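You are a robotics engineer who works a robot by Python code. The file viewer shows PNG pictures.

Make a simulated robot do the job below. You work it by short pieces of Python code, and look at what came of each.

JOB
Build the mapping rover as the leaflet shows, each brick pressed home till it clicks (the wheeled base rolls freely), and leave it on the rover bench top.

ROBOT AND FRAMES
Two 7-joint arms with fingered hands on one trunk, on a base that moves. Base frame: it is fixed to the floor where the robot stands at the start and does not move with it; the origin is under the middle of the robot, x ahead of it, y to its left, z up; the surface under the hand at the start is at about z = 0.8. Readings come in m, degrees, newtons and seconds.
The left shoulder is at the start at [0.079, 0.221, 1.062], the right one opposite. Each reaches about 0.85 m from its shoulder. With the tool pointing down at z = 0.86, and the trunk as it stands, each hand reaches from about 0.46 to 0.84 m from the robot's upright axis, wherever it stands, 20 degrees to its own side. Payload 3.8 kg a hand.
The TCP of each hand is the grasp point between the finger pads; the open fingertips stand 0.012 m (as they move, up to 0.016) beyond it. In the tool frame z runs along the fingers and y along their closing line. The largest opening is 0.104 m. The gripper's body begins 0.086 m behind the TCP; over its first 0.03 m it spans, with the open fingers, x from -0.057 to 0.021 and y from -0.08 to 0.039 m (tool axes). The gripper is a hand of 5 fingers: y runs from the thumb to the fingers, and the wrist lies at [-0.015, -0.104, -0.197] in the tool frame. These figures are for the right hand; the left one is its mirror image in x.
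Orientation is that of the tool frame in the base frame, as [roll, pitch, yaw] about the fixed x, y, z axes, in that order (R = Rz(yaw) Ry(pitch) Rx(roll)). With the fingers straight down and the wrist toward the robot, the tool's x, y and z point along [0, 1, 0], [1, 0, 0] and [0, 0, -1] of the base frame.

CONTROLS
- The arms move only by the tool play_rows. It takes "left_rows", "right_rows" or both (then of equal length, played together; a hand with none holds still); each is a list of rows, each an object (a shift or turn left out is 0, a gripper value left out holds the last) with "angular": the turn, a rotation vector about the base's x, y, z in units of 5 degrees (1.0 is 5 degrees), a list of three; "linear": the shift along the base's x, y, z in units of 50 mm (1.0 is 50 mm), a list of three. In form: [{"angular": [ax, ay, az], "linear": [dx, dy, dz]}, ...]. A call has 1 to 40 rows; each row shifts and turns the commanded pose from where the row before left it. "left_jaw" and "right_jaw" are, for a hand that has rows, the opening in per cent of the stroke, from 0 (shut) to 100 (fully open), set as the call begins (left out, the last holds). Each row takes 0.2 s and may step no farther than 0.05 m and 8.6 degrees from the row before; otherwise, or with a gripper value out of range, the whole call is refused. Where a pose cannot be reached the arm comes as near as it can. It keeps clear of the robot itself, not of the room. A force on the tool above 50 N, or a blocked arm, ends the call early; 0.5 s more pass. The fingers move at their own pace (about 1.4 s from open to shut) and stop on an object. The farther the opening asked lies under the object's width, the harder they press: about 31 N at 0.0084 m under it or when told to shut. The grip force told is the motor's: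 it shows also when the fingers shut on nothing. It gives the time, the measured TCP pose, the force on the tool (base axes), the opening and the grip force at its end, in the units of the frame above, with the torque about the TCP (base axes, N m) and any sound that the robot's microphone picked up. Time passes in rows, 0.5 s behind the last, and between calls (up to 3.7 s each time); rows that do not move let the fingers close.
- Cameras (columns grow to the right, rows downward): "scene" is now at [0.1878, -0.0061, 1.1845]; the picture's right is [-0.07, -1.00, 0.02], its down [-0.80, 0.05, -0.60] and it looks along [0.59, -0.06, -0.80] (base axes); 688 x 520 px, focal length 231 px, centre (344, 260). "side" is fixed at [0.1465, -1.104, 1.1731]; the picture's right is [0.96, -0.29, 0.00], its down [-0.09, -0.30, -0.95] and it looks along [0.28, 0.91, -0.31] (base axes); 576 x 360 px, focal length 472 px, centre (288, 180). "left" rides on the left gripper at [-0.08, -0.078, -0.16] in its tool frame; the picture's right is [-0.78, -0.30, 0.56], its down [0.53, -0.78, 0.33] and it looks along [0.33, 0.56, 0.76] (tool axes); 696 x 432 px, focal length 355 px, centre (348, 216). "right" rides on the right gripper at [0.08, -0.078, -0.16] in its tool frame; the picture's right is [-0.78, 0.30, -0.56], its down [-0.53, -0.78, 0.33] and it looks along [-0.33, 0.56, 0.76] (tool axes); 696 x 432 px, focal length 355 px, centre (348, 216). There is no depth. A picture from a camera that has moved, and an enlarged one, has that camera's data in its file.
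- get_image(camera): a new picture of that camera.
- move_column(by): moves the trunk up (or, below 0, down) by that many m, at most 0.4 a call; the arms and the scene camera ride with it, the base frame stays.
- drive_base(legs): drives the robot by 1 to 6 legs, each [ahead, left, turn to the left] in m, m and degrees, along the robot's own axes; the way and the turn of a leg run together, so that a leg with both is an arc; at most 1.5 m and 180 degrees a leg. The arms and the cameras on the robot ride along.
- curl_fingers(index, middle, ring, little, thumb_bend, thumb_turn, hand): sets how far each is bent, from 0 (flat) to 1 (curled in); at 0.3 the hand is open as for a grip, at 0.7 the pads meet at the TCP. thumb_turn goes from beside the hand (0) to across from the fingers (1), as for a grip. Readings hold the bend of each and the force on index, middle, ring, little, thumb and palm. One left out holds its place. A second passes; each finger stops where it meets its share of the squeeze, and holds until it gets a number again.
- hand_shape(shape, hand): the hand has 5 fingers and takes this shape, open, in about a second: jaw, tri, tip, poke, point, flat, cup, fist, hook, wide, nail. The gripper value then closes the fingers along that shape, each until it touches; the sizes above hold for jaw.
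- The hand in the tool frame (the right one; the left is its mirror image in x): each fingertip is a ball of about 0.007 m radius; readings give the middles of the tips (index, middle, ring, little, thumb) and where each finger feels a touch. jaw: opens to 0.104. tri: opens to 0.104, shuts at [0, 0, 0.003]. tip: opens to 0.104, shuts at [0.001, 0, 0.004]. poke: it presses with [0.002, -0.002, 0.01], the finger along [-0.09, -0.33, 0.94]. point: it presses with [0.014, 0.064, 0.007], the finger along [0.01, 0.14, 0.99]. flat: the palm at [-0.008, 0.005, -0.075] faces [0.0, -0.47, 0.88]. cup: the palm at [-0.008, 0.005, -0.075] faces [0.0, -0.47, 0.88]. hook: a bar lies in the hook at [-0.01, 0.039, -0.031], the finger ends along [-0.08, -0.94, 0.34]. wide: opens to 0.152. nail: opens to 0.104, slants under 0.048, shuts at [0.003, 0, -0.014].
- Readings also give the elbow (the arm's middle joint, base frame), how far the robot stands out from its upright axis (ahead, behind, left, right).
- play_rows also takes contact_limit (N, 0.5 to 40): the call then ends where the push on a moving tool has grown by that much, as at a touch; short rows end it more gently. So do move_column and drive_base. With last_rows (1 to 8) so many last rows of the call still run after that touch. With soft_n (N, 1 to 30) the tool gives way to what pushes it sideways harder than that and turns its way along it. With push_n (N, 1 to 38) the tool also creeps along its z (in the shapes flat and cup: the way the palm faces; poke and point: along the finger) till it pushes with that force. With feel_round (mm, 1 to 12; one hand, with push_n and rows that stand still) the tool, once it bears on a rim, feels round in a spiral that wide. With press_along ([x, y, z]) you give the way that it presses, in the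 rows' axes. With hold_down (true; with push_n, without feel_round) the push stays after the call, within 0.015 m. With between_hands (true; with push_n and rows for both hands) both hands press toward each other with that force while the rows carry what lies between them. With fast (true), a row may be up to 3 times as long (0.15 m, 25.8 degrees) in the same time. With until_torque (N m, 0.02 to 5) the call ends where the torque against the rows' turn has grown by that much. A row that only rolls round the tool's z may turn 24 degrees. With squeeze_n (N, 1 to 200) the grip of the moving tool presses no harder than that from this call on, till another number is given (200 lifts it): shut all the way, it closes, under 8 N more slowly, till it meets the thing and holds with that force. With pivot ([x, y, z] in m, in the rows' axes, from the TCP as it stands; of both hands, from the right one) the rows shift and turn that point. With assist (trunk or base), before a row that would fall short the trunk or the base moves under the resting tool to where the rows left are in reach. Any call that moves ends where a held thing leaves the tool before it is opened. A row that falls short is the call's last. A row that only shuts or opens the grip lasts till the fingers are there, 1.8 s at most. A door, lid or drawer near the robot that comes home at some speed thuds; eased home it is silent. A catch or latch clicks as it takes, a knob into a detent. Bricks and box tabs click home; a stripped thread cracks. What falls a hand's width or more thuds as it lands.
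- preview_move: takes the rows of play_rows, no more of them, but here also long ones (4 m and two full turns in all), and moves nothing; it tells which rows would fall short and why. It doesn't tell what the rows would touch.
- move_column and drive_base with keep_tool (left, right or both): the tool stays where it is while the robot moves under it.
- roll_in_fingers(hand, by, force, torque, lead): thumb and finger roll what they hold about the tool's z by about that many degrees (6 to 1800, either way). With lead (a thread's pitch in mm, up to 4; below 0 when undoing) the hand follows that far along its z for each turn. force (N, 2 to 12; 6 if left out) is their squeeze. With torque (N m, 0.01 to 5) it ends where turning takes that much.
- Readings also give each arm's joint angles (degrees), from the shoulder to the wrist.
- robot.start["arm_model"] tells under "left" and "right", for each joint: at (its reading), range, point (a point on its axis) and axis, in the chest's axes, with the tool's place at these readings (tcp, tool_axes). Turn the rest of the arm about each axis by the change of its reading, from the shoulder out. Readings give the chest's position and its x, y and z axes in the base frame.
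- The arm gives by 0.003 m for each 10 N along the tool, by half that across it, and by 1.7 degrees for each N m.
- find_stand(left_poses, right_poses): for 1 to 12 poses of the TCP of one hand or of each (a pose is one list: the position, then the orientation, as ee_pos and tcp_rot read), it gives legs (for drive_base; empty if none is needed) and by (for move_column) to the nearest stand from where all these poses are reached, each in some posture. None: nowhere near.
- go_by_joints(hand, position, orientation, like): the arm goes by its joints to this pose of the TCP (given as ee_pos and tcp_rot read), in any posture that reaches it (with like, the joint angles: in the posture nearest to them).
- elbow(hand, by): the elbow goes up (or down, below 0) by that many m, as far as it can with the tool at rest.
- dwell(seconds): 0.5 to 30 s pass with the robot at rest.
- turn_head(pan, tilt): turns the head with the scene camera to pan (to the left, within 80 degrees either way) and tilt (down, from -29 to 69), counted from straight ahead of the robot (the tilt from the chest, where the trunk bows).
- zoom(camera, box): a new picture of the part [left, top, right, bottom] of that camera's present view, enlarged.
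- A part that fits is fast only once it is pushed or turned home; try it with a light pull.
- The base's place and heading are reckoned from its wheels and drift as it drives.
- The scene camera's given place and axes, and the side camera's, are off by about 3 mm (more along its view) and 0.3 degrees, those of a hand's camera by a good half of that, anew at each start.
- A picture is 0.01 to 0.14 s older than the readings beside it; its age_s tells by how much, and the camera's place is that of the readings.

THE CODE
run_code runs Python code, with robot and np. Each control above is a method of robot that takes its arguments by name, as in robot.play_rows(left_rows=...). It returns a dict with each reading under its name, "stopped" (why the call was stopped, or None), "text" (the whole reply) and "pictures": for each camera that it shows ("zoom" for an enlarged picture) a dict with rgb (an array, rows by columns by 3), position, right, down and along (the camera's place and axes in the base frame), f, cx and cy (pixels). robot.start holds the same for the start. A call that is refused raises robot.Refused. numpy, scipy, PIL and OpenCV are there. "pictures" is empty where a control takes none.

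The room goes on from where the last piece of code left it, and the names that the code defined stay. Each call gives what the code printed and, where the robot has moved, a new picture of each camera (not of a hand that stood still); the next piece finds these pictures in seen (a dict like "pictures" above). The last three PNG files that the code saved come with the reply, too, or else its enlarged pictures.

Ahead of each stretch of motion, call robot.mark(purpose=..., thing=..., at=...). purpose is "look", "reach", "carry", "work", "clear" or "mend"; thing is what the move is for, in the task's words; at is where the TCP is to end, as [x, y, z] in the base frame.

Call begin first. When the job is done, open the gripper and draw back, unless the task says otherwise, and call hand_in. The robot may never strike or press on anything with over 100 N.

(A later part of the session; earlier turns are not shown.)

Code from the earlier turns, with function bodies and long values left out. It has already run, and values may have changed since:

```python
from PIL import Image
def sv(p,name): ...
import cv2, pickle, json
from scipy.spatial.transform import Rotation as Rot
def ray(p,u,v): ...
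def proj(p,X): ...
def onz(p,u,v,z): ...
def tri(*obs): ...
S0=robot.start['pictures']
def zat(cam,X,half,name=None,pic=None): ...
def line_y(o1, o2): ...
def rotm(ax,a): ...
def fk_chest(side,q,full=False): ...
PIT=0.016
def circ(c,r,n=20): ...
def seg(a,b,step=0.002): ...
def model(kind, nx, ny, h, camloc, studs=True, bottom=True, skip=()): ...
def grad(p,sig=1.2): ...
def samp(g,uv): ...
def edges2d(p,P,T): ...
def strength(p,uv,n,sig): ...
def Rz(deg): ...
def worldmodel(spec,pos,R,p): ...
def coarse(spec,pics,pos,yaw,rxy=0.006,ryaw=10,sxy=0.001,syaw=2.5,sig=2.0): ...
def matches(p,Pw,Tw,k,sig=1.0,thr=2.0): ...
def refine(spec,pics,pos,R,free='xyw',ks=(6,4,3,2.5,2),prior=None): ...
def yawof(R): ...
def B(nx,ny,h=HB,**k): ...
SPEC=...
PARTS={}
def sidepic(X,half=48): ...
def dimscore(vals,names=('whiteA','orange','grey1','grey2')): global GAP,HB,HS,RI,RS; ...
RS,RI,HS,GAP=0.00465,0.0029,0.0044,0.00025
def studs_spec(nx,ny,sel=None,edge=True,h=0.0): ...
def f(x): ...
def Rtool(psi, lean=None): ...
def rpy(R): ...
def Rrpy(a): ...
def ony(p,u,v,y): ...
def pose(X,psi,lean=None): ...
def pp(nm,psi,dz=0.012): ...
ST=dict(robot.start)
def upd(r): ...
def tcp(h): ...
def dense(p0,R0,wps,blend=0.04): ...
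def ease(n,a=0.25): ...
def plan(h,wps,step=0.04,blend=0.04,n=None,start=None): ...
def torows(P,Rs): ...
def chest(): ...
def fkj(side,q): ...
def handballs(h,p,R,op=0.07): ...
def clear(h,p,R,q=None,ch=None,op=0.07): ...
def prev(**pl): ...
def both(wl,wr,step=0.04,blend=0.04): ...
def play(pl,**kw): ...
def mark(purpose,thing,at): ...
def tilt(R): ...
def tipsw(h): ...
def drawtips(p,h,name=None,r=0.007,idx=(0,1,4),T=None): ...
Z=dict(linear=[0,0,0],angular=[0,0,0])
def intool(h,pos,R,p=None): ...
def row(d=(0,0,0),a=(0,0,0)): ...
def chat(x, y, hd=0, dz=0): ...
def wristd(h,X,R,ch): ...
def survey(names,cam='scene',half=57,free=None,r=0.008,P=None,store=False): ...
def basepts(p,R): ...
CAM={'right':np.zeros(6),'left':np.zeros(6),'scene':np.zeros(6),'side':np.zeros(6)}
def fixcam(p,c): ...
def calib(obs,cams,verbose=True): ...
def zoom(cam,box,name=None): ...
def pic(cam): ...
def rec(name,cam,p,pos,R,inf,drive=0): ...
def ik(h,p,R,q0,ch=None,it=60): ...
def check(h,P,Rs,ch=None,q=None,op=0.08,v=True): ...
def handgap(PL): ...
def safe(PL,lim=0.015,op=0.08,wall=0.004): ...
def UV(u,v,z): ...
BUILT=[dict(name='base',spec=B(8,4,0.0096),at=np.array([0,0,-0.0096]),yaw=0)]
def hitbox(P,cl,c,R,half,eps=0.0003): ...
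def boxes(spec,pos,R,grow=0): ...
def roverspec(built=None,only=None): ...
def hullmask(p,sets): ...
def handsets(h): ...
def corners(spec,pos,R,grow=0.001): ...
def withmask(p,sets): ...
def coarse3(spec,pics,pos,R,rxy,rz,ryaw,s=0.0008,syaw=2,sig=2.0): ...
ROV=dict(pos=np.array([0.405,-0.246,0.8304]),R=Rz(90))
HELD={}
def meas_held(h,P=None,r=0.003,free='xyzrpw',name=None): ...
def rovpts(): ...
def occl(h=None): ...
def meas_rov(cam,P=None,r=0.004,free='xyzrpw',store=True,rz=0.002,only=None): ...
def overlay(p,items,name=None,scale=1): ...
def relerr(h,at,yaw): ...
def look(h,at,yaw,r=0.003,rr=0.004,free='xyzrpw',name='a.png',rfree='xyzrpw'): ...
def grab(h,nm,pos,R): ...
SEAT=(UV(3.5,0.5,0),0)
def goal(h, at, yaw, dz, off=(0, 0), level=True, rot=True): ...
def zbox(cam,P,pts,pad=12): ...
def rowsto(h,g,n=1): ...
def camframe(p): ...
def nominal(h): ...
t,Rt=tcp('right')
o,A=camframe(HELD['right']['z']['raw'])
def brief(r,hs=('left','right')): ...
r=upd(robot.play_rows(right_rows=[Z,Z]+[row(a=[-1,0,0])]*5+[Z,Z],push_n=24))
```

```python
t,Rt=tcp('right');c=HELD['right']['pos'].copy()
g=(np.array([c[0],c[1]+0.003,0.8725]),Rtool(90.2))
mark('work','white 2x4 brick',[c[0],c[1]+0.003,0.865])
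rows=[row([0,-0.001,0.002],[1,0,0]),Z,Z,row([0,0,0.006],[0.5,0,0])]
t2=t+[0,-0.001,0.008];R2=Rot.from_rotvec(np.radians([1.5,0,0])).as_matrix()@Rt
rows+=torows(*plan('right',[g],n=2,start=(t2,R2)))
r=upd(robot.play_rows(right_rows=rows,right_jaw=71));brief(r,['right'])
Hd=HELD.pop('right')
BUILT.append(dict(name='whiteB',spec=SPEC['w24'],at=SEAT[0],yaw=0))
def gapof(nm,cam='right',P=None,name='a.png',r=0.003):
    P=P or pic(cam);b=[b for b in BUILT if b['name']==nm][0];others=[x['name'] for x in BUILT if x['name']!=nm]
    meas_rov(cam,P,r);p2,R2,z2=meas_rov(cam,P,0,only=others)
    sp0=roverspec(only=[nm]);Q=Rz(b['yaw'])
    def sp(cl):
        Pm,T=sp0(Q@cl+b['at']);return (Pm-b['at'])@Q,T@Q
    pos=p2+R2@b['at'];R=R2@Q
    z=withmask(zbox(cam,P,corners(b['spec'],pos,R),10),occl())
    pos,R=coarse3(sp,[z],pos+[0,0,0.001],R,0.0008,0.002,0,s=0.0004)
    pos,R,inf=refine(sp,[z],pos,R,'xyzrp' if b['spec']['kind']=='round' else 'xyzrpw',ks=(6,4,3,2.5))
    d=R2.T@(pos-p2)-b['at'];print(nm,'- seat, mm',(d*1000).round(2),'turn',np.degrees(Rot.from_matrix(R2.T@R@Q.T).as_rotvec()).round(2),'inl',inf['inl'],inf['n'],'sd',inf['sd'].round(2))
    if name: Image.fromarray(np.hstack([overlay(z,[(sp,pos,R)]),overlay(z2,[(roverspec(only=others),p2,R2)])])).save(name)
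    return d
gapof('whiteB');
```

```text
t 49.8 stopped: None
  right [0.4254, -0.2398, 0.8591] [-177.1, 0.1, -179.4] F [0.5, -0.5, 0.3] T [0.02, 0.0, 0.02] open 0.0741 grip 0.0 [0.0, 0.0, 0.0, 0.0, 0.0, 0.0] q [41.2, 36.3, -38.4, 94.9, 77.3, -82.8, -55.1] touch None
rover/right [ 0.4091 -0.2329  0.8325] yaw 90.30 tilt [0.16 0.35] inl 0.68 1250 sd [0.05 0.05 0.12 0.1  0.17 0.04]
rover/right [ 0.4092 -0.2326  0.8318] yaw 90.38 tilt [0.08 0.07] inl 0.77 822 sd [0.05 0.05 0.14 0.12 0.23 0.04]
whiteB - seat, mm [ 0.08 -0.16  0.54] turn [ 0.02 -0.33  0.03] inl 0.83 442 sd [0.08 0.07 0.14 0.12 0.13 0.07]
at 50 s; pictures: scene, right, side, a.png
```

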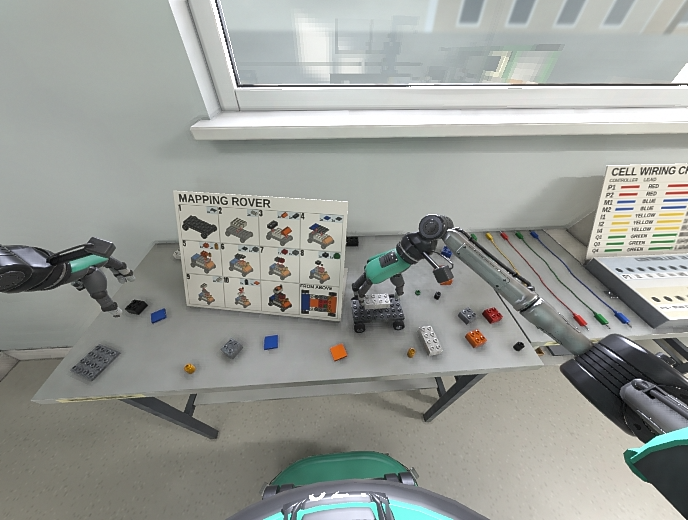

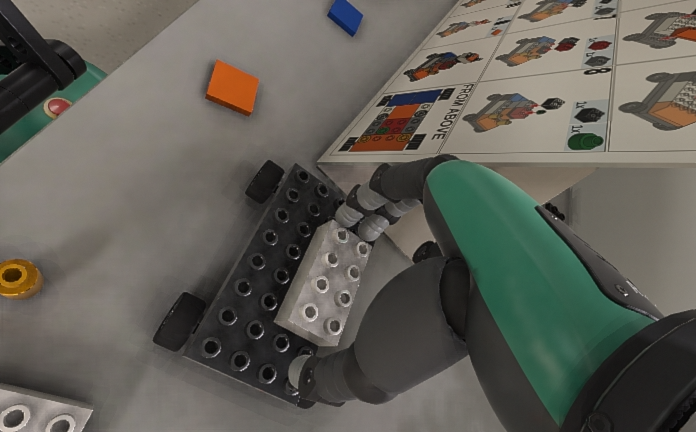

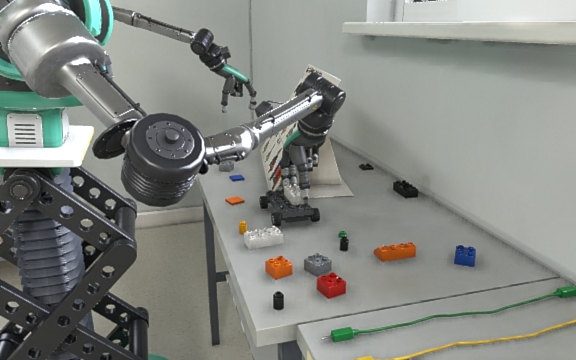

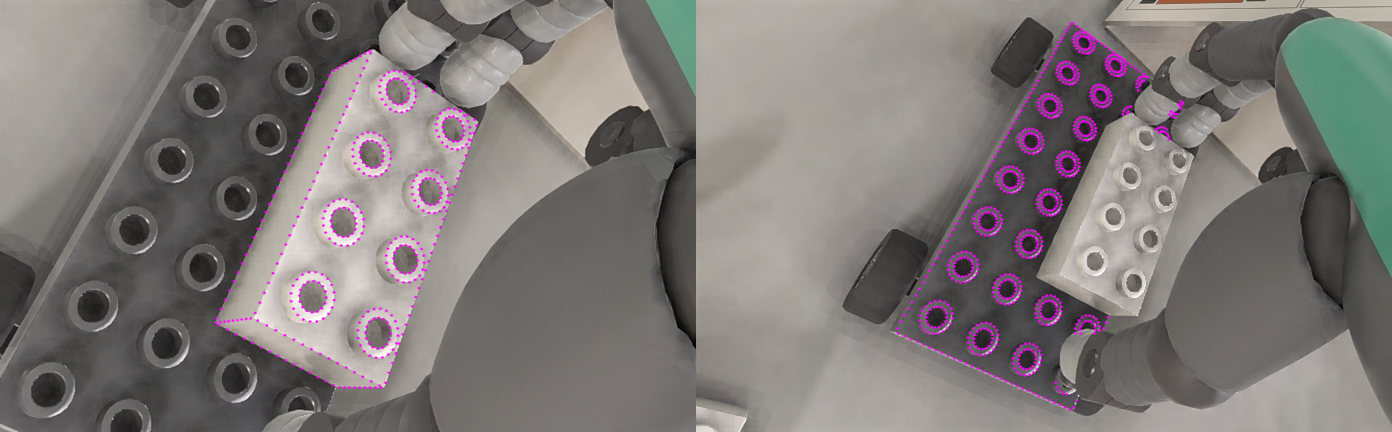

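```python
c=ROV['pos']+ROV['R']@SEAT[0]
g=(np.array([c[0],c[1]+0.001,0.871]),Rtool(90.3))
mark('work','white 2x4 brick',[c[0],c[1],0.864])
t,Rt=tcp('right')
r=play({'right':plan('right',[(t+[0,0.002,0.011],None),g],n=3)});brief(r,['right'])
r=upd(robot.play_rows(right_rows=[Z],right_jaw=0));brief(r,['right']);print(r['right_fingertips'])
r=upd(robot.play_rows(right_rows=[row([0,0,-0.002])]*2+[row([0,-0.0005,-0.002])]*11,contact_limit=32));brief(r,['right'])
gapof('whiteB');
```

```text
t 51.5 stopped: None
  right [0.4235, -0.2291, 0.8714] [-179.9, -0.3, -179.7] F [-0.3, 0.4, 0.4] T [-0.03, 0.02, -0.02] open 0.073 grip 0.0 [0.1, 0.0, 0.1, 0.0, 0.1, 0.0] q [41.1, 35.8, -37.0, 95.2, 79.4, -82.7, -54.5] touch None
t 54.7 stopped: None
  right [0.4235, -0.2292, 0.8713] [-179.9, -0.2, -179.7] F [0.1, -0.3, -0.4] T [-0.01, 0.0, 0.0] open 0.0 grip 31.2 [0.0, 0.0, 0.0, 0.0, 0.0, 0.1] q [41.1, 35.8, -37.1, 95.2, 79.3, -82.6, -54.5] touch None
  + right_mean force : [0.04, -0.15, 0.04]
[[0.0082, 0.0028, 0.0044], [-0.0078, 0.0021, 0.0036], [-0.024, -0.0069, -0.0552], [-0.0369, -0.0078, -0.0621], [-0.0005, -0.0044, 0.0035]]
t 57.7 stopped: stopped in row 13 (right hand): the force on the tool changed by as much as was asked; the commanded pose now lies on the row's line, as far along as the tool got
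  right [0.4261, -0.2307, 0.8658] [179.6, -0.5, -179.7] F [0.9, -0.7, 5.1] T [0.03, 0.0, 0.01] open 0.0 grip 30.4 [0.0, 0.0, 0.1, 0.0, 0.1, 0.0] q [40.8, 35.6, -36.9, 94.4, 79.6, -82.4, -55.4] touch None
  + heard : click
rover/right [ 0.4088 -0.235   0.8326] yaw 90.42 tilt [-0.04  0.19] inl 0.75 1214 sd [0.04 0.04 0.1  0.08 0.14 0.04]
rover/right [ 0.4091 -0.2347  0.8325] yaw 90.47 tilt [-0.15  0.14] inl 0.83 909 sd [0.05 0.05 0.12 0.11 0.2  0.04]
whiteB - seat, mm [ 0.06 -0.04  0.16] turn [-0.07 -0.32  0.  ] inl 0.54 296 sd [0.09 0.07 0.21 0.13 0.16 0.08]
at 58 s; pictures: scene, right, side, a.png
```

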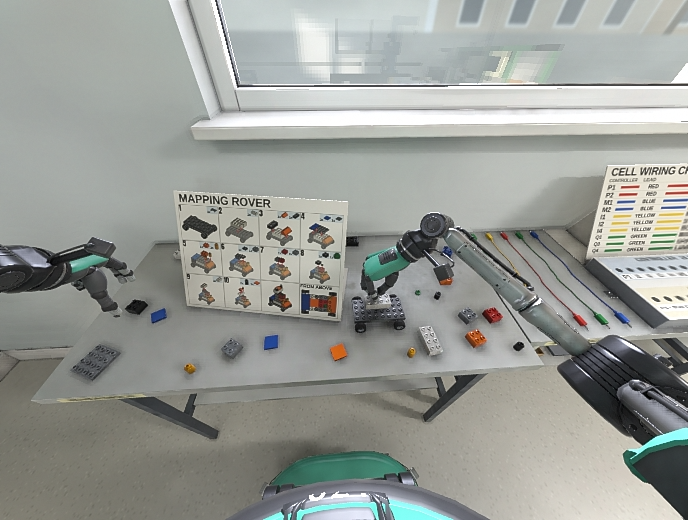

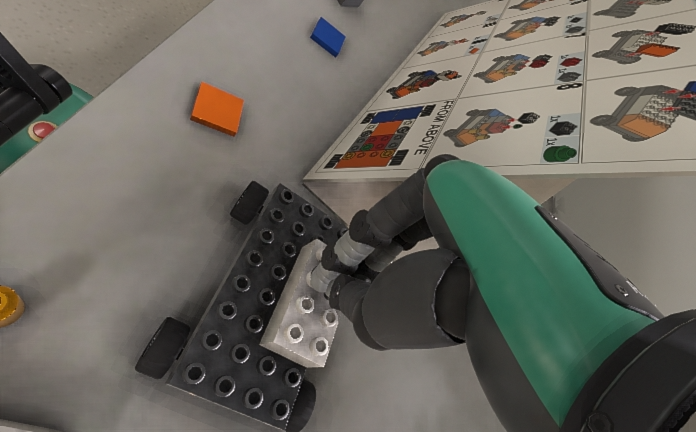

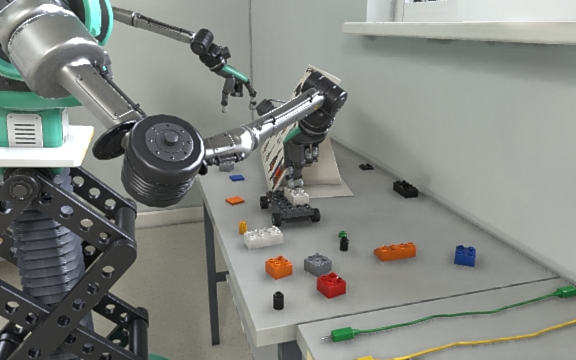

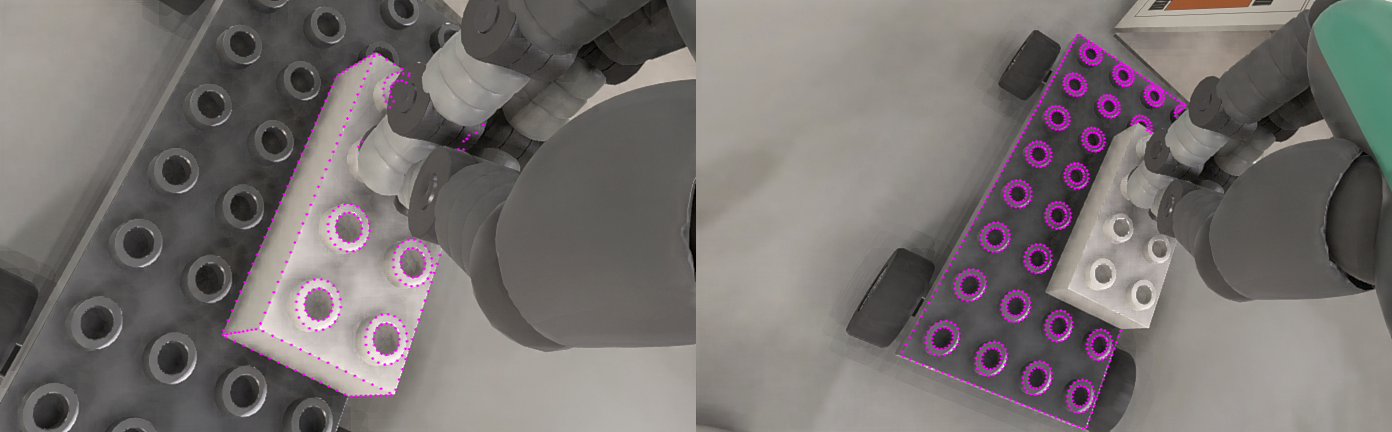

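```python
PARTS['whiteA'].update(pos=np.array([0.3264,-0.3478,0.8]),yaw=6.3);PARTS['grey2'].update(pos=np.array([0.3854,-0.4699,0.8]),yaw=23.6);PARTS['orange'].update(pos=np.array([0.3232,-0.4609,0.8]),yaw=16.1)
t,Rt=tcp('right');X=PARTS['whiteA']['pos']
mark('clear','white 2x4 brick',t+[0,0,0.015])
r=upd(robot.play_rows(right_rows=[row([0,0,0.006]),row([0,0,0.012])]))
PL={'right':plan('right',[([0.40,-0.27,0.895],Rtool(65)),(X+[0,0,0.075],Rtool(6.3)),(X+[0,0,0.0195],None)],step=0.03,blend=0.035)}
if safe(PL):
    mark('reach','second white 2x4 brick',PL['right'][0][-1])
    r=play(PL,right_jaw=82);brief(r,['right'])
def onpart(h,nm,r=0.004,name='a.png'):
    P_=PARTS[nm];sp=SPEC[P_['k']];P=pic(h);R=Rz(P_['yaw']);rnd=sp['kind']=='round'
    z=withmask(zbox(h,P,corners(sp,P_['pos'],R),14),handsets(h))
    pos,R=coarse3(sp,[z],P_['pos'],R,r,0 if rnd or not sp.get('studs',True) else 0.002,0 if rnd else 4)
    pos,R,inf=refine(sp,[z],pos,R,'xy' if rnd else 'xyw' if not sp.get('studs',True) else 'xyzw',ks=(8,6,4,3,2.5));t,Rt=tcp(h)
    print(nm,pos,'yaw %.1f'%yawof(R),'in tool',(Rt.T@(pos-t)*1000).round(1),'inl',inf['inl'])
    if name: overlay(z,[(sp,pos,R)],name)
    return pos,R
onpart('right','whiteA');
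```

```text
right rows 23 leaf (0.013, 6, 0) wall (0.264, 13) sill 0.206 ikerr 0.0001 q [-15.  56. -11. 135.  21. -62.  40.]
hand gap 0.404
['every row is in reach']
NOT SAFE
numpy/_core/fromnumeric.py:3860: RuntimeWarning: Mean of empty slice.
  return _methods._mean(a, axis=axis, dtype=dtype,
numpy/_core/_methods.py:144: RuntimeWarning: invalid value encountered in scalar divide
  ret = ret.dtype.type(ret / rcount)
whiteA [40.2914  4.0434  0.5934] yaw 2.3 in tool [-39897.9   3994.7    -44. ] inl 0.0
at 59 s; pictures: scene, right, side, a.png
```

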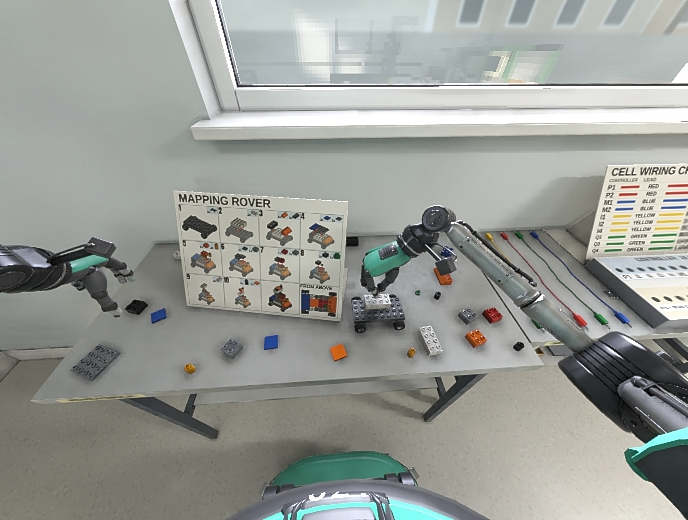

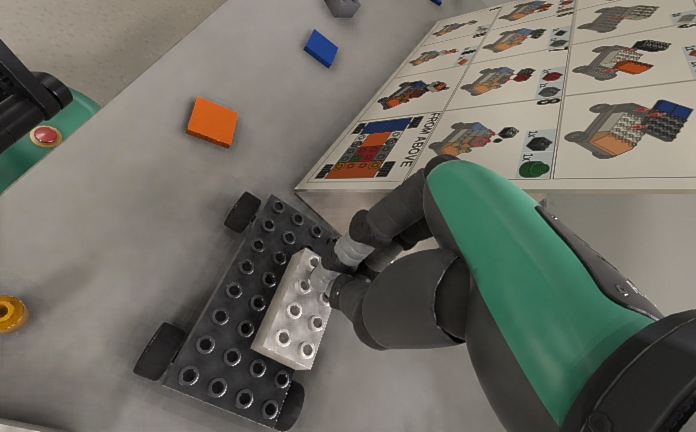

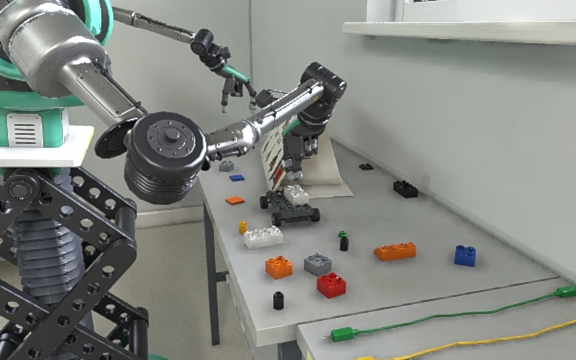

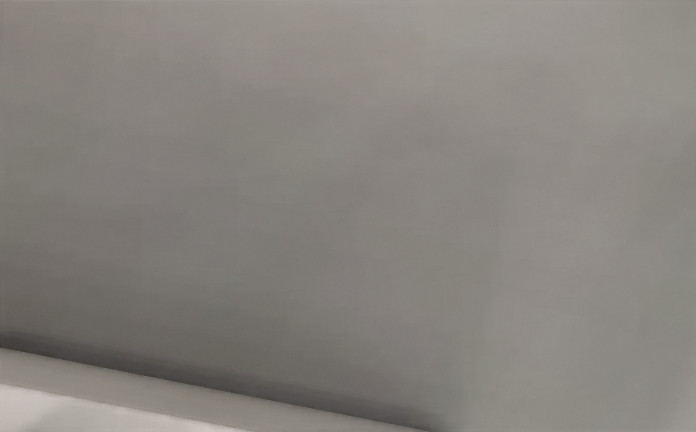

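```python
mark('reach','second white 2x4 brick',PL['right'][0][-1])
r=play(PL,right_jaw=82);brief(r,['right'])
wa=onpart('right','whiteA');
```

```text
t 63.9 stopped: None
  right [0.3275, -0.3486, 0.8175] [180.0, 0.1, 96.2] F [-0.2, -0.3, -0.6] T [-0.03, -0.01, -0.04] open 0.0856 grip 0.0 [0.0, 0.0, 0.1, 0.0, 0.0, 0.0] q [-14.7, 54.7, -11.1, 135.0, 20.6, -62.9, 39.9] touch None
whiteA [ 0.3264 -0.3483  0.7996] yaw 6.4 in tool [ 0.5 -1.1 17.9] inl 0.76
at 64 s; pictures: scene, right, side, a.png
```

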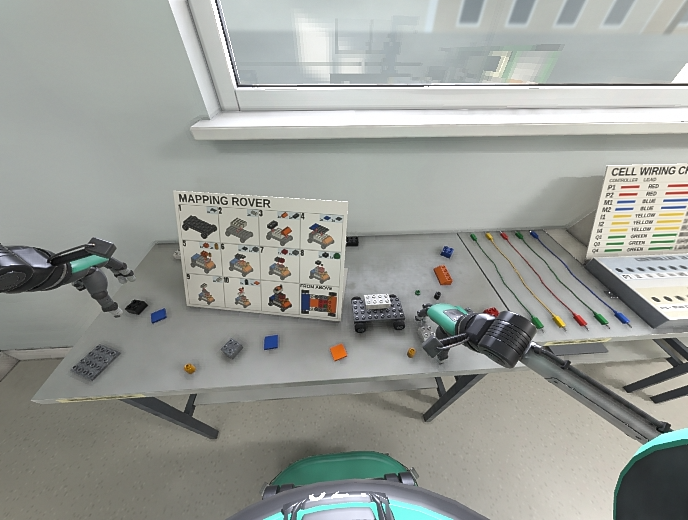

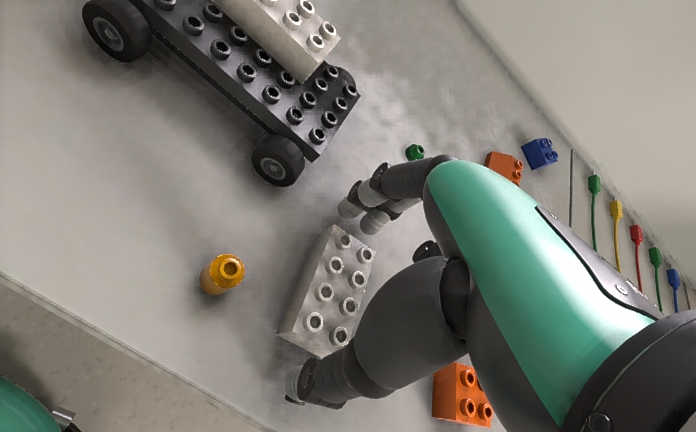

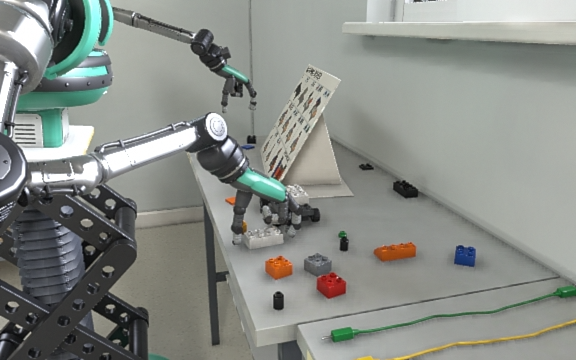

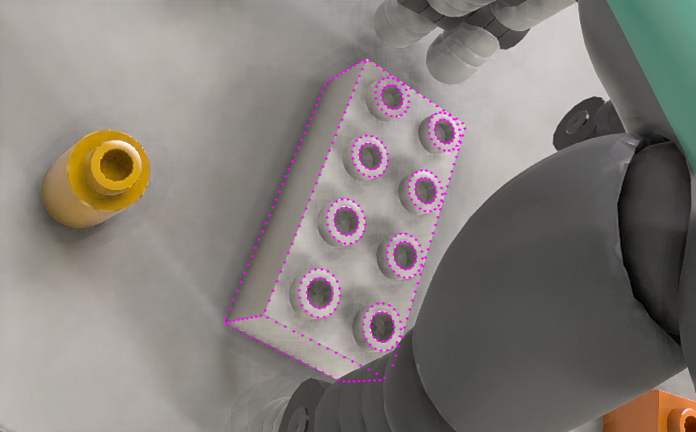

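```python
MS={}
def pic(cam):
    p=fixcam(robot.get_image(camera=cam)['pictures'][cam],CAM[cam])
    if cam in('left','right'):
        t,Rt=tcp(cam);o,A=camframe(p);MS.setdefault((cam,ST[cam+'_shape']),{})[ST['t']]=Rt.T@(o-t)
    return p
def tcam(h,p):
    # tool pose from the camera's own place (cancels reading noise against things seen in p)
    t,Rt=tcp(h);m=np.mean(list(MS[(h,ST[h+'_shape'])].values()),0);return np.array(p['position'])-Rt@m,Rt
pic('right');print(MS)
mark('reach','second white 2x4 brick',tcp('right')[0]+[-0.001,0.0003,0.0015])
r=upd(robot.play_rows(right_rows=[row([-0.001,0.0003,0.0015]),Z,Z,Z,Z,Z],right_jaw=0));brief(r,['right'])
t,Rt=tcp('right');grab('right','whiteA',[wa[0][0],wa[0][1],t[2]-0.0194],wa[1])
ROV['pos'][2]=0.8312;ROV['R']=Rz(yawof(ROV['R']))
SEAT=(UV(3.5,2.5,0),0)
def sync(h):
    t,Rt=tcp(h);Hd=HELD[h];Hd['pos']=t+Rt@Hd['p'];Hd['Rw']=Rt@Hd['R']
sync('right')
g=goal('right',*SEAT,0.011,off=(0,0.003))
PL={'right':plan('right',[(t+[0,0,0.06],None),(g[0]+[-0.012,-0.01,0.025],g[1]),g],step=0.03,blend=0.03)}
if r['right_finger_force']>25 and safe(PL,lim=0.01,op=0.064):
    mark('carry','second white 2x4 brick',g[0])
    r=play(PL);brief(r,['right']);look('right',*SEAT)
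```

```text
{('right', 'tri'): {63.9: array([ 0.0806, -0.0752, -0.1612])}}
t 65.5 stopped: None
  right [0.3271, -0.3495, 0.8203] [180.0, 0.1, 96.2] F [-1.0, -0.4, 0.4] T [0.0, 0.0, 0.02] open 0.0545 grip 31.1 [14.7, 13.8, 0.0, 0.0, 28.8, 0.1] q [-15.1, 55.0, -10.5, 135.4, 20.8, -62.8, 40.0] touch [[0.0094, 0.0308, 0.0038], [-0.0086, 0.0304, 0.0045], None, None, [0.0002, -0.0329, 0.0025]]
  + right_mean force : [-0.07, 0.22, 0.18]
right rows 24 leaf (0.031, 6, 24) wall (0.298, 13) sill 0.245 ikerr 0.0001 q [ 36.  41. -37. 103.  80. -79. -53.]
hand gap 0.412
['every row is in reach']
SAFE
t 70.7 stopped: None
  right [0.391, -0.234, 0.8587] [-179.9, 0.0, -179.8] F [0.2, -0.7, -0.1] T [0.03, -0.04, 0.0] open 0.0495 grip 31.2 [16.0, 14.9, 0.0, 0.0, 30.9, 0.0] q [35.8, 40.6, -37.1, 103.1, 79.4, -79.3, -52.2] touch [[0.0092, 0.031, 0.004], [-0.0085, 0.0314, 0.0039], None, None, [-0.0003, -0.0328, 0.0027]]
held [ 0.3926 -0.233   0.8407] yaw 91.18 tilt [-0.88  0.18] in tool [-1.6   1.02 18.05] inl 0.64 340 sd [0.1  0.15 0.22 0.2  0.15 0.1 ]
rover/right [ 0.4101 -0.2339  0.8321] yaw 90.33 tilt [-0.1   0.05] inl 0.22 371 sd [0.11 0.05 0.17 0.12 0.19 0.07]
held - seat in rover axes, mm [1.   1.44 8.56] turn [-0.78  0.14  0.84]
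at 71 s; pictures: scene, right, side, a.png
```

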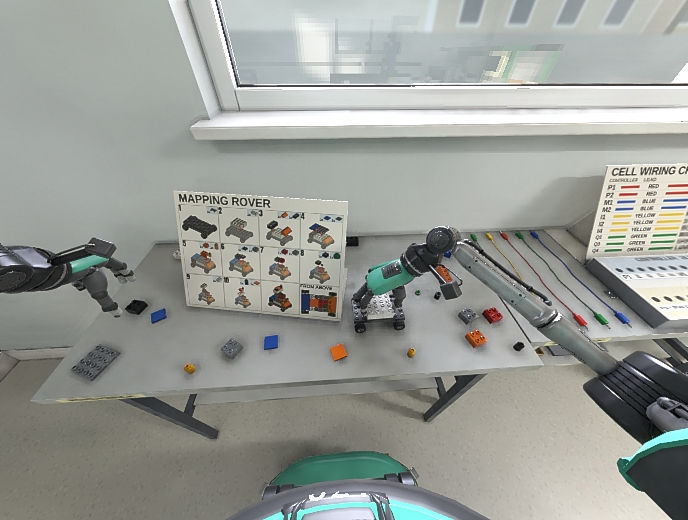

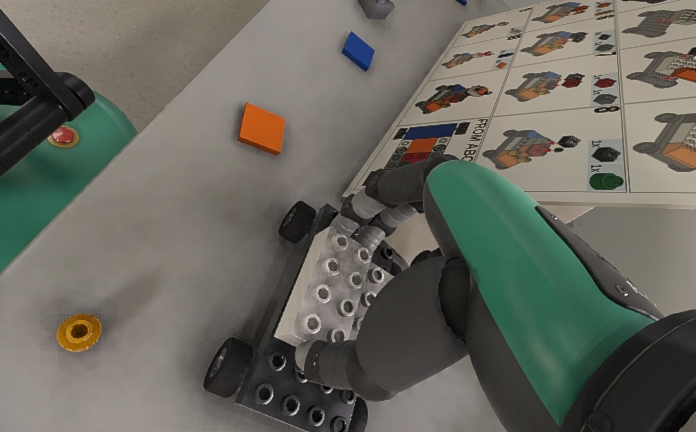

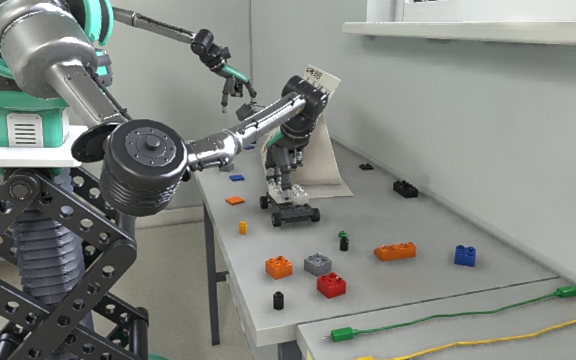

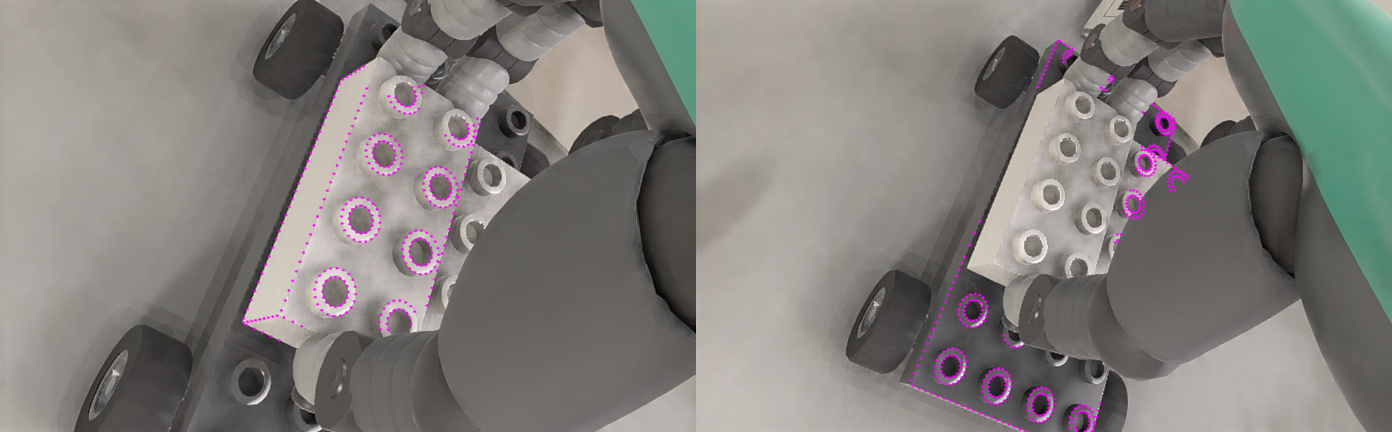

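```python
def touchdown(h,at,yaw,off=(0,0),lim=5,rot=True,extra=0.006):
    g=goal(h,at,yaw,0.0062,off,rot=rot);t,Rt=tcp(h);n=max(1,int(np.ceil(np.linalg.norm(g[0]-t)/0.005)))
    mark('work',HELD[h].get('words',HELD[h]['name']),goal(h,at,yaw,0,rot=rot)[0])
    rows=rowsto(h,g,n)+[row([0,0,-0.0005])]+[row([0,0,-0.0012])]*int(np.ceil((0.003+extra)/0.0012))
    r=upd(robot.play_rows(**{h+'_rows':rows},contact_limit=lim));brief(r,[h]);return r
HELD['right']['words']='second white 2x4 brick'
touchdown('right',*SEAT,off=(0,0.0002))
look('right',*SEAT,r=0.003,rr=0.002);
```

```text
t 72.8 stopped: stopped in row 8 (right hand): the force on the tool changed by as much as was asked; the commanded pose now lies on the row's line, as far along as the tool got
  right [0.3938, -0.2337, 0.8538] [-179.9, -0.4, 179.5] F [-0.4, 0.4, 0.9] T [0.04, 0.02, 0.01] open 0.0495 grip 30.9 [16.1, 14.8, 0.0, 0.0, 31.0, 0.0] q [35.6, 40.3, -37.2, 102.1, 79.3, -79.0, -52.4] touch [[0.0092, 0.0321, 0.0044], [-0.0095, 0.0306, 0.0044], None, None, [0.0, -0.0327, 0.0035]]
held [ 0.3926 -0.2331  0.8355] yaw 90.51 tilt [-0.23 -0.01] in tool [ 1.03  0.67 18.3 ] inl 0.64 343 sd [0.1  0.14 0.21 0.19 0.15 0.1 ]
rover/right [ 0.4087 -0.233   0.8322] yaw 90.36 tilt [-0.25  0.14] inl 0.24 404 sd [0.1  0.05 0.16 0.11 0.16 0.06]
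held - seat in rover axes, mm [ 0.08 -0.    3.38] turn [ 0.02 -0.15  0.15]
at 73 s; pictures: scene, right, side, a.png
```

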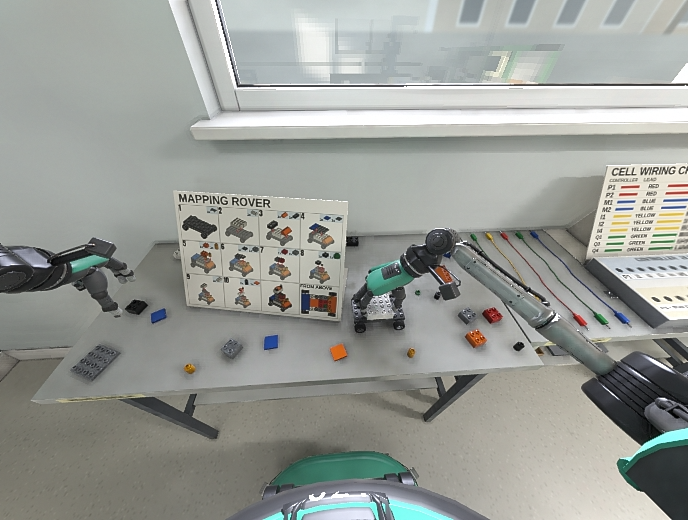

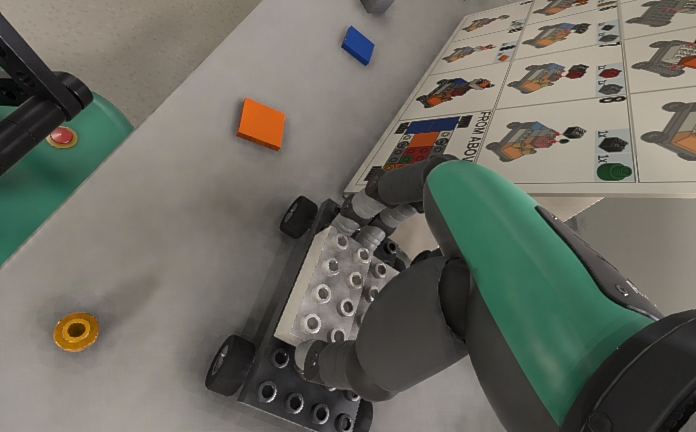

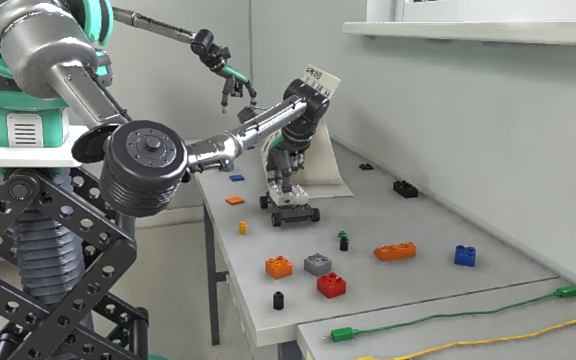

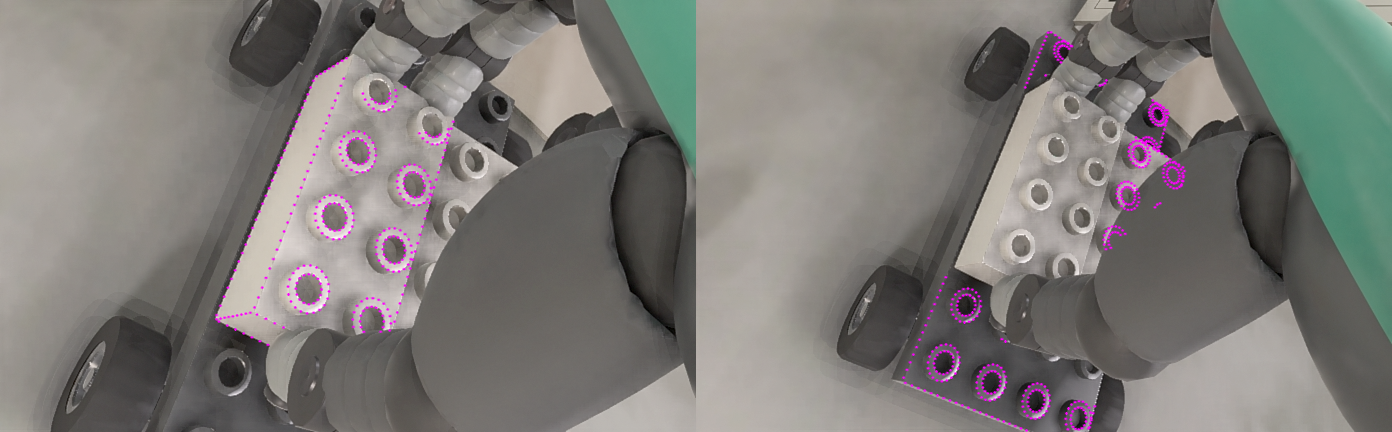

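```python
mark('work','second white 2x4 brick',tcp('right')[0]+[0,-0.02,-0.004])
r=upd(robot.play_rows(right_rows=[row([0,0,-0.002])]*3+[row([0,-0.003,-0.002])]*7+[row([0,0,-0.0015])]*2,contact_limit=31));brief(r,['right'])
ROV['pos']=ROV['pos']+[0,tcp('right')[0][1]-(-0.2337),0]
look('right',*SEAT,r=0.003,rr=0.004);
```

```text
t 76.1 stopped: stopped in row 12 (right hand): the force on the tool changed by as much as was asked; the commanded pose now lies on the row's line, as far along as the tool got
  right [0.3942, -0.2548, 0.8508] [179.9, -0.2, 179.6] F [-2.2, 0.4, 5.2] T [0.0, 0.05, -0.01] open 0.0495 grip 30.7 [16.7, 14.2, 0.0, 0.1, 30.8, 0.1] q [34.1, 42.5, -35.5, 101.4, 81.3, -78.7, -55.6] touch [[0.0091, 0.0291, 0.0023], [-0.0086, 0.0301, 0.0023], None, None, [-0.0006, -0.0342, 0.0032]]
  + heard : click
held [ 0.3944 -0.2563  0.8321] yaw 90.69 tilt [-0.33  0.03] in tool [-0.27 -1.54 18.73] inl 0.68 349 sd [0.1  0.13 0.19 0.17 0.15 0.09]
rover/right [ 0.4105 -0.2559  0.8321] yaw 90.66 tilt [-0.11 -0.  ] inl 0.21 363 sd [0.11 0.06 0.17 0.12 0.17 0.07]
held - seat in rover axes, mm [-0.21  0.11 -0.  ] turn [-0.22  0.03  0.03]
at 76 s; pictures: scene, right, side, a.png
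```

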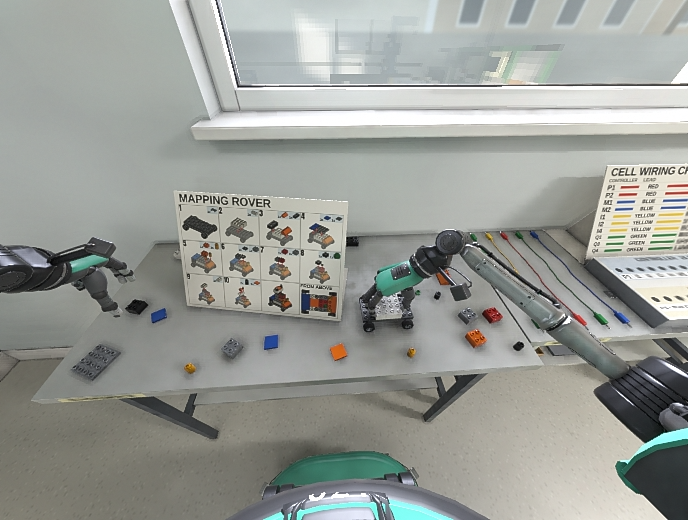

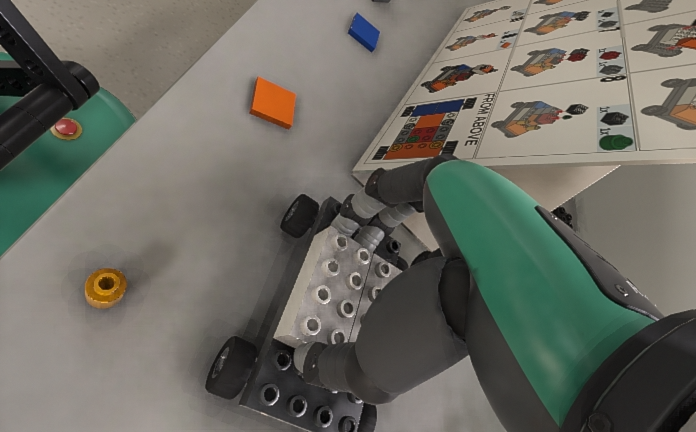

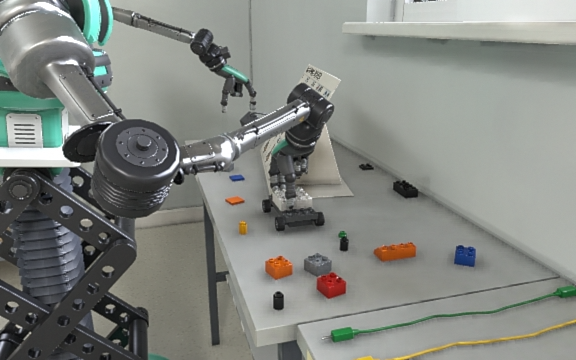

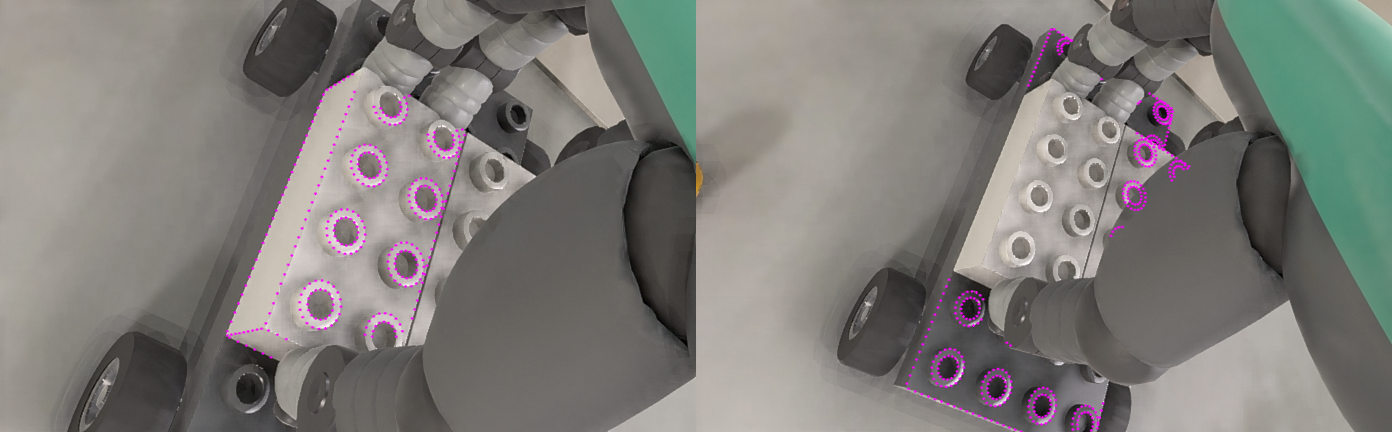

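```python
BUILT.append(dict(name='whiteA',spec=SPEC['w24'],at=SEAT[0],yaw=0))
Psd=pic('side');Ps=pic('scene')
zs_=zbox('side',Psd,corners(SPEC['slope'],PARTS['slope']['pos'],Rz(89.3)),4)
zc_=zbox('scene',Ps,corners(SPEC['slope'],PARTS['slope']['pos'],Rz(89.3)),4)
pos,R,inf=refine(SPEC['slope'],[zs_],PARTS['slope']['pos'],Rz(89.3),'xyw');print(pos,yawof(R))
im=overlay(zs_,[(SPEC['slope'],pos,R)],scale=2)
for lip,col in((0.0064,(0,255,0)),(0.0048,(0,255,255))):
    u,v=proj(zs_,pos+R@np.array([0.01575,0.03175,lip]))*2;cv2.circle(im,(int(u),int(v)),2,col,-1)
Image.fromarray(im).save('a.png')
p2,R2,zr_=meas_rov('side',Psd,0.004,'xyzw',store=False)
def wheels(rw,zc,y0=0.036,y1=0.050):
    def f(cl):
        Ps_=[];Ts=[]
        for sx in(-1,1):
            for y in(-y1,-y0,y0,y1):
                a=np.linspace(0,2*np.pi,30);Ps_.append(np.c_[sx*0.048+rw*np.cos(a),np.full(30,y),zc+rw*np.sin(a)]);Ts.append(np.c_[-np.sin(a),0*a,np.cos(a)])
        return np.vstack(Ps_),np.vstack(Ts)
    return f
zr_.pop('mask');Image.fromarray(overlay(zr_,[(wheels(0.015,-0.016),p2,R2)],scale=2)).save('b.png')
```

```text
[ 0.5305 -0.4618  0.7995] 89.23238563086149
rover/side [ 0.4117 -0.2558  0.8301] yaw 90.32 tilt [0. 0.] inl 0.33 620 sd [0.34 1.   0.4  0.07]
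at 76 s; pictures: a.png, b.png
```

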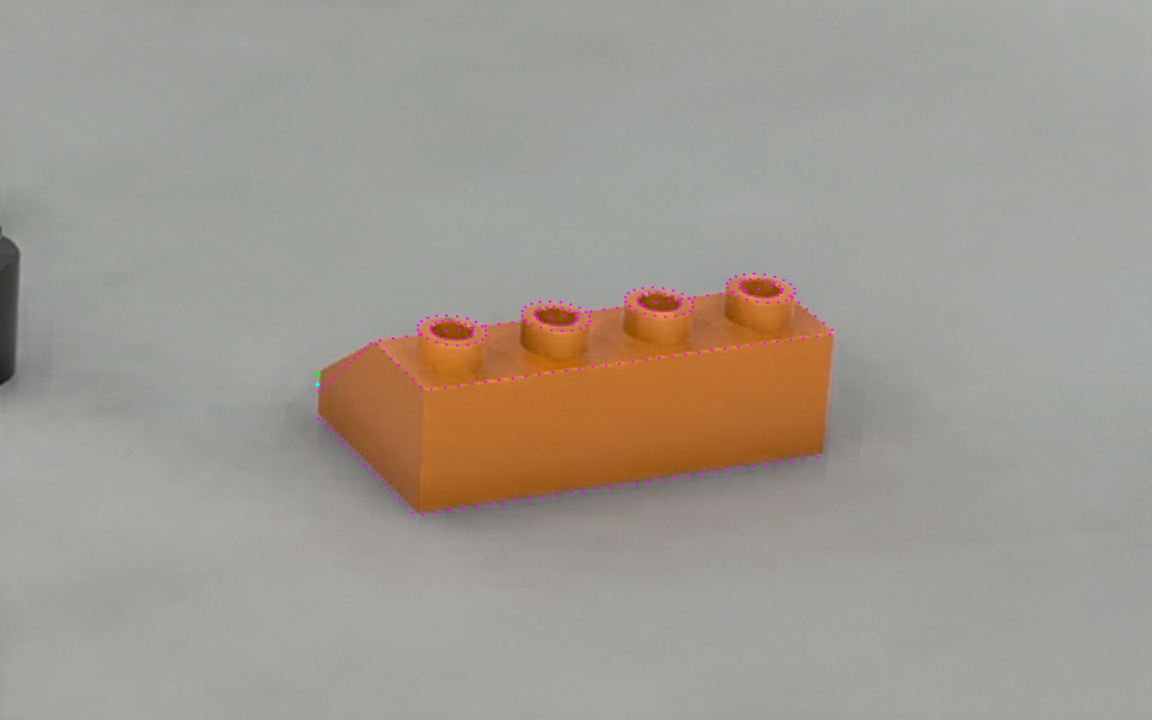

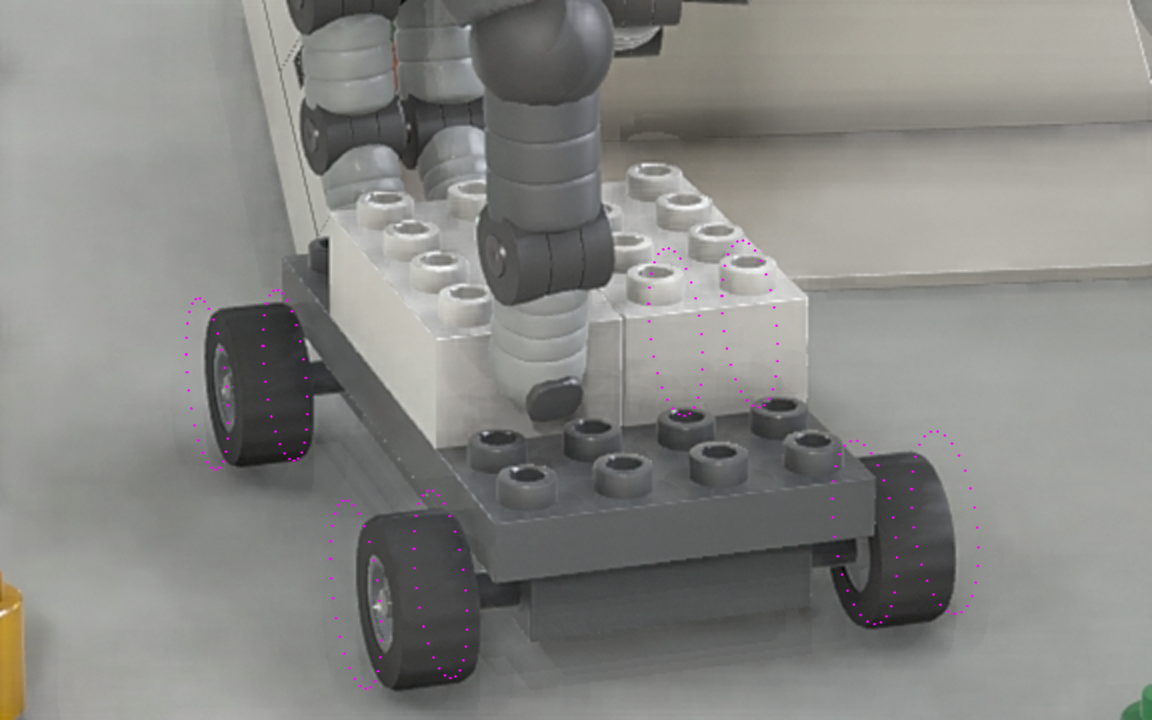

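```python
import inspect
_model0=model
def model(kind,nx,ny,h,camloc,studs=True,bottom=True,skip=()):
    if kind!='slope': return _model0(kind,nx,ny,h,camloc,studs,bottom,skip)
    a=PIT-GAP;b=2*PIT-GAP;lip=0.0064;S=[]
    prof=[(-a,0),(a,0),(a,lip),(0,h),(-a,h)];N=[(0,-1),(1,0),(h-lip,a),(0,1),(-1,0)]
    vis=[(camloc[0]-prof[i][0])*N[i][0]+(camloc[2]-prof[i][1])*N[i][1]>0 for i in range(5)]
    for i in range(5):
        x,z=prof[i];x2,z2=prof[(i+1)%5]
        if vis[i] or vis[i-1]: S.append(seg((x,-b,z),(x,b,z)))
        for s in(-1,1):
            if vis[i] or s*camloc[1]>b: S.append(seg((x,s*b,z),(x2,s*b,z2)))
    for j in range(4):
        c=(-PIT/2,(j-1.5)*PIT,h+HS);S+=[circ(c,RS),circ(c,RI,16)]
    return np.vstack([s[0] for s in S]),np.vstack([s[1] for s in S])
for nm in('slope','red','amber2','blackr1','blackr2','green','otile','btile2','grey1','amber1','plate','btile1','black22'):
    PARTS[nm]['pos']=PARTS[nm]['pos']+[-0.002,0.002,0];PARTS[nm]['pos'][2]=0.8
def release_and(h,wps,jaw,up=0.002,wait=2,step=0.035,blend=0.035,lim=0.01,op=None,other=None,what=None,at=None,force=False):
    t,Rt=tcp(h);PL={h:plan(h,wps,step,blend)}
    if other:
        n=max(len(PL[h][0]),len(plan(other[0],other[1],step,blend)[0]))-1
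        PL={h:plan(h,wps,step,blend,n),other[0]:plan(other[0],other[1],step,blend,n)}
    if not safe(PL,lim=lim,op=op or jaw*0.00104) and not force: return None
    kw={k+'_rows':[row([0,0,up if k==h else 0])]+[Z]*wait+torows(*v) for k,v in PL.items()};kw[h+'_jaw']=jaw
    if other and len(other)>2: kw[other[0]+'_jaw']=other[2]
    if what: mark(*what,PL[h][0][-1] if at is None else at)
    HELD.pop(h,None)
    r=upd(robot.play_rows(**kw));brief(r,list(PL));return r
t,Rt=tcp('right');X=PARTS['slope']['pos']+[0,-0.003,0]
r=release_and('right',[(t+[0,0,0.05],None),(X+[-0.01,0.02,0.085],Rtool(-0.7)),(X+[0,0,0.05],None),(X+[0,0,0.019],None)],82,what=('reach','orange slope brick'))
if r: sl=onpart('right','slope')
```

```text
right rows 23 leaf (0.04, 6, 0) wall (0.155, 5) sill 0.213 ikerr 0.0 q [ 28.  46. -24.  89.  39. -59.  19.]
hand gap 0.424
['every row is in reach']
SAFE
t 82.1 stopped: None
  right [0.5278, -0.4615, 0.8159] [-179.9, -0.4, 88.8] F [-0.8, -0.4, 0.0] T [-0.02, -0.02, -0.01] open 0.0831 grip 0.1 [0.0, 0.1, 0.1, 0.1, 0.0, 0.1] q [27.3, 46.0, -23.3, 89.3, 38.6, -59.0, 19.4] touch None
slope [ 0.5294 -0.4583  0.8   ] yaw 89.4 in tool [ 3.1  1.5 16. ] inl 0.83
at 82 s; pictures: scene, right, side, a.png
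```

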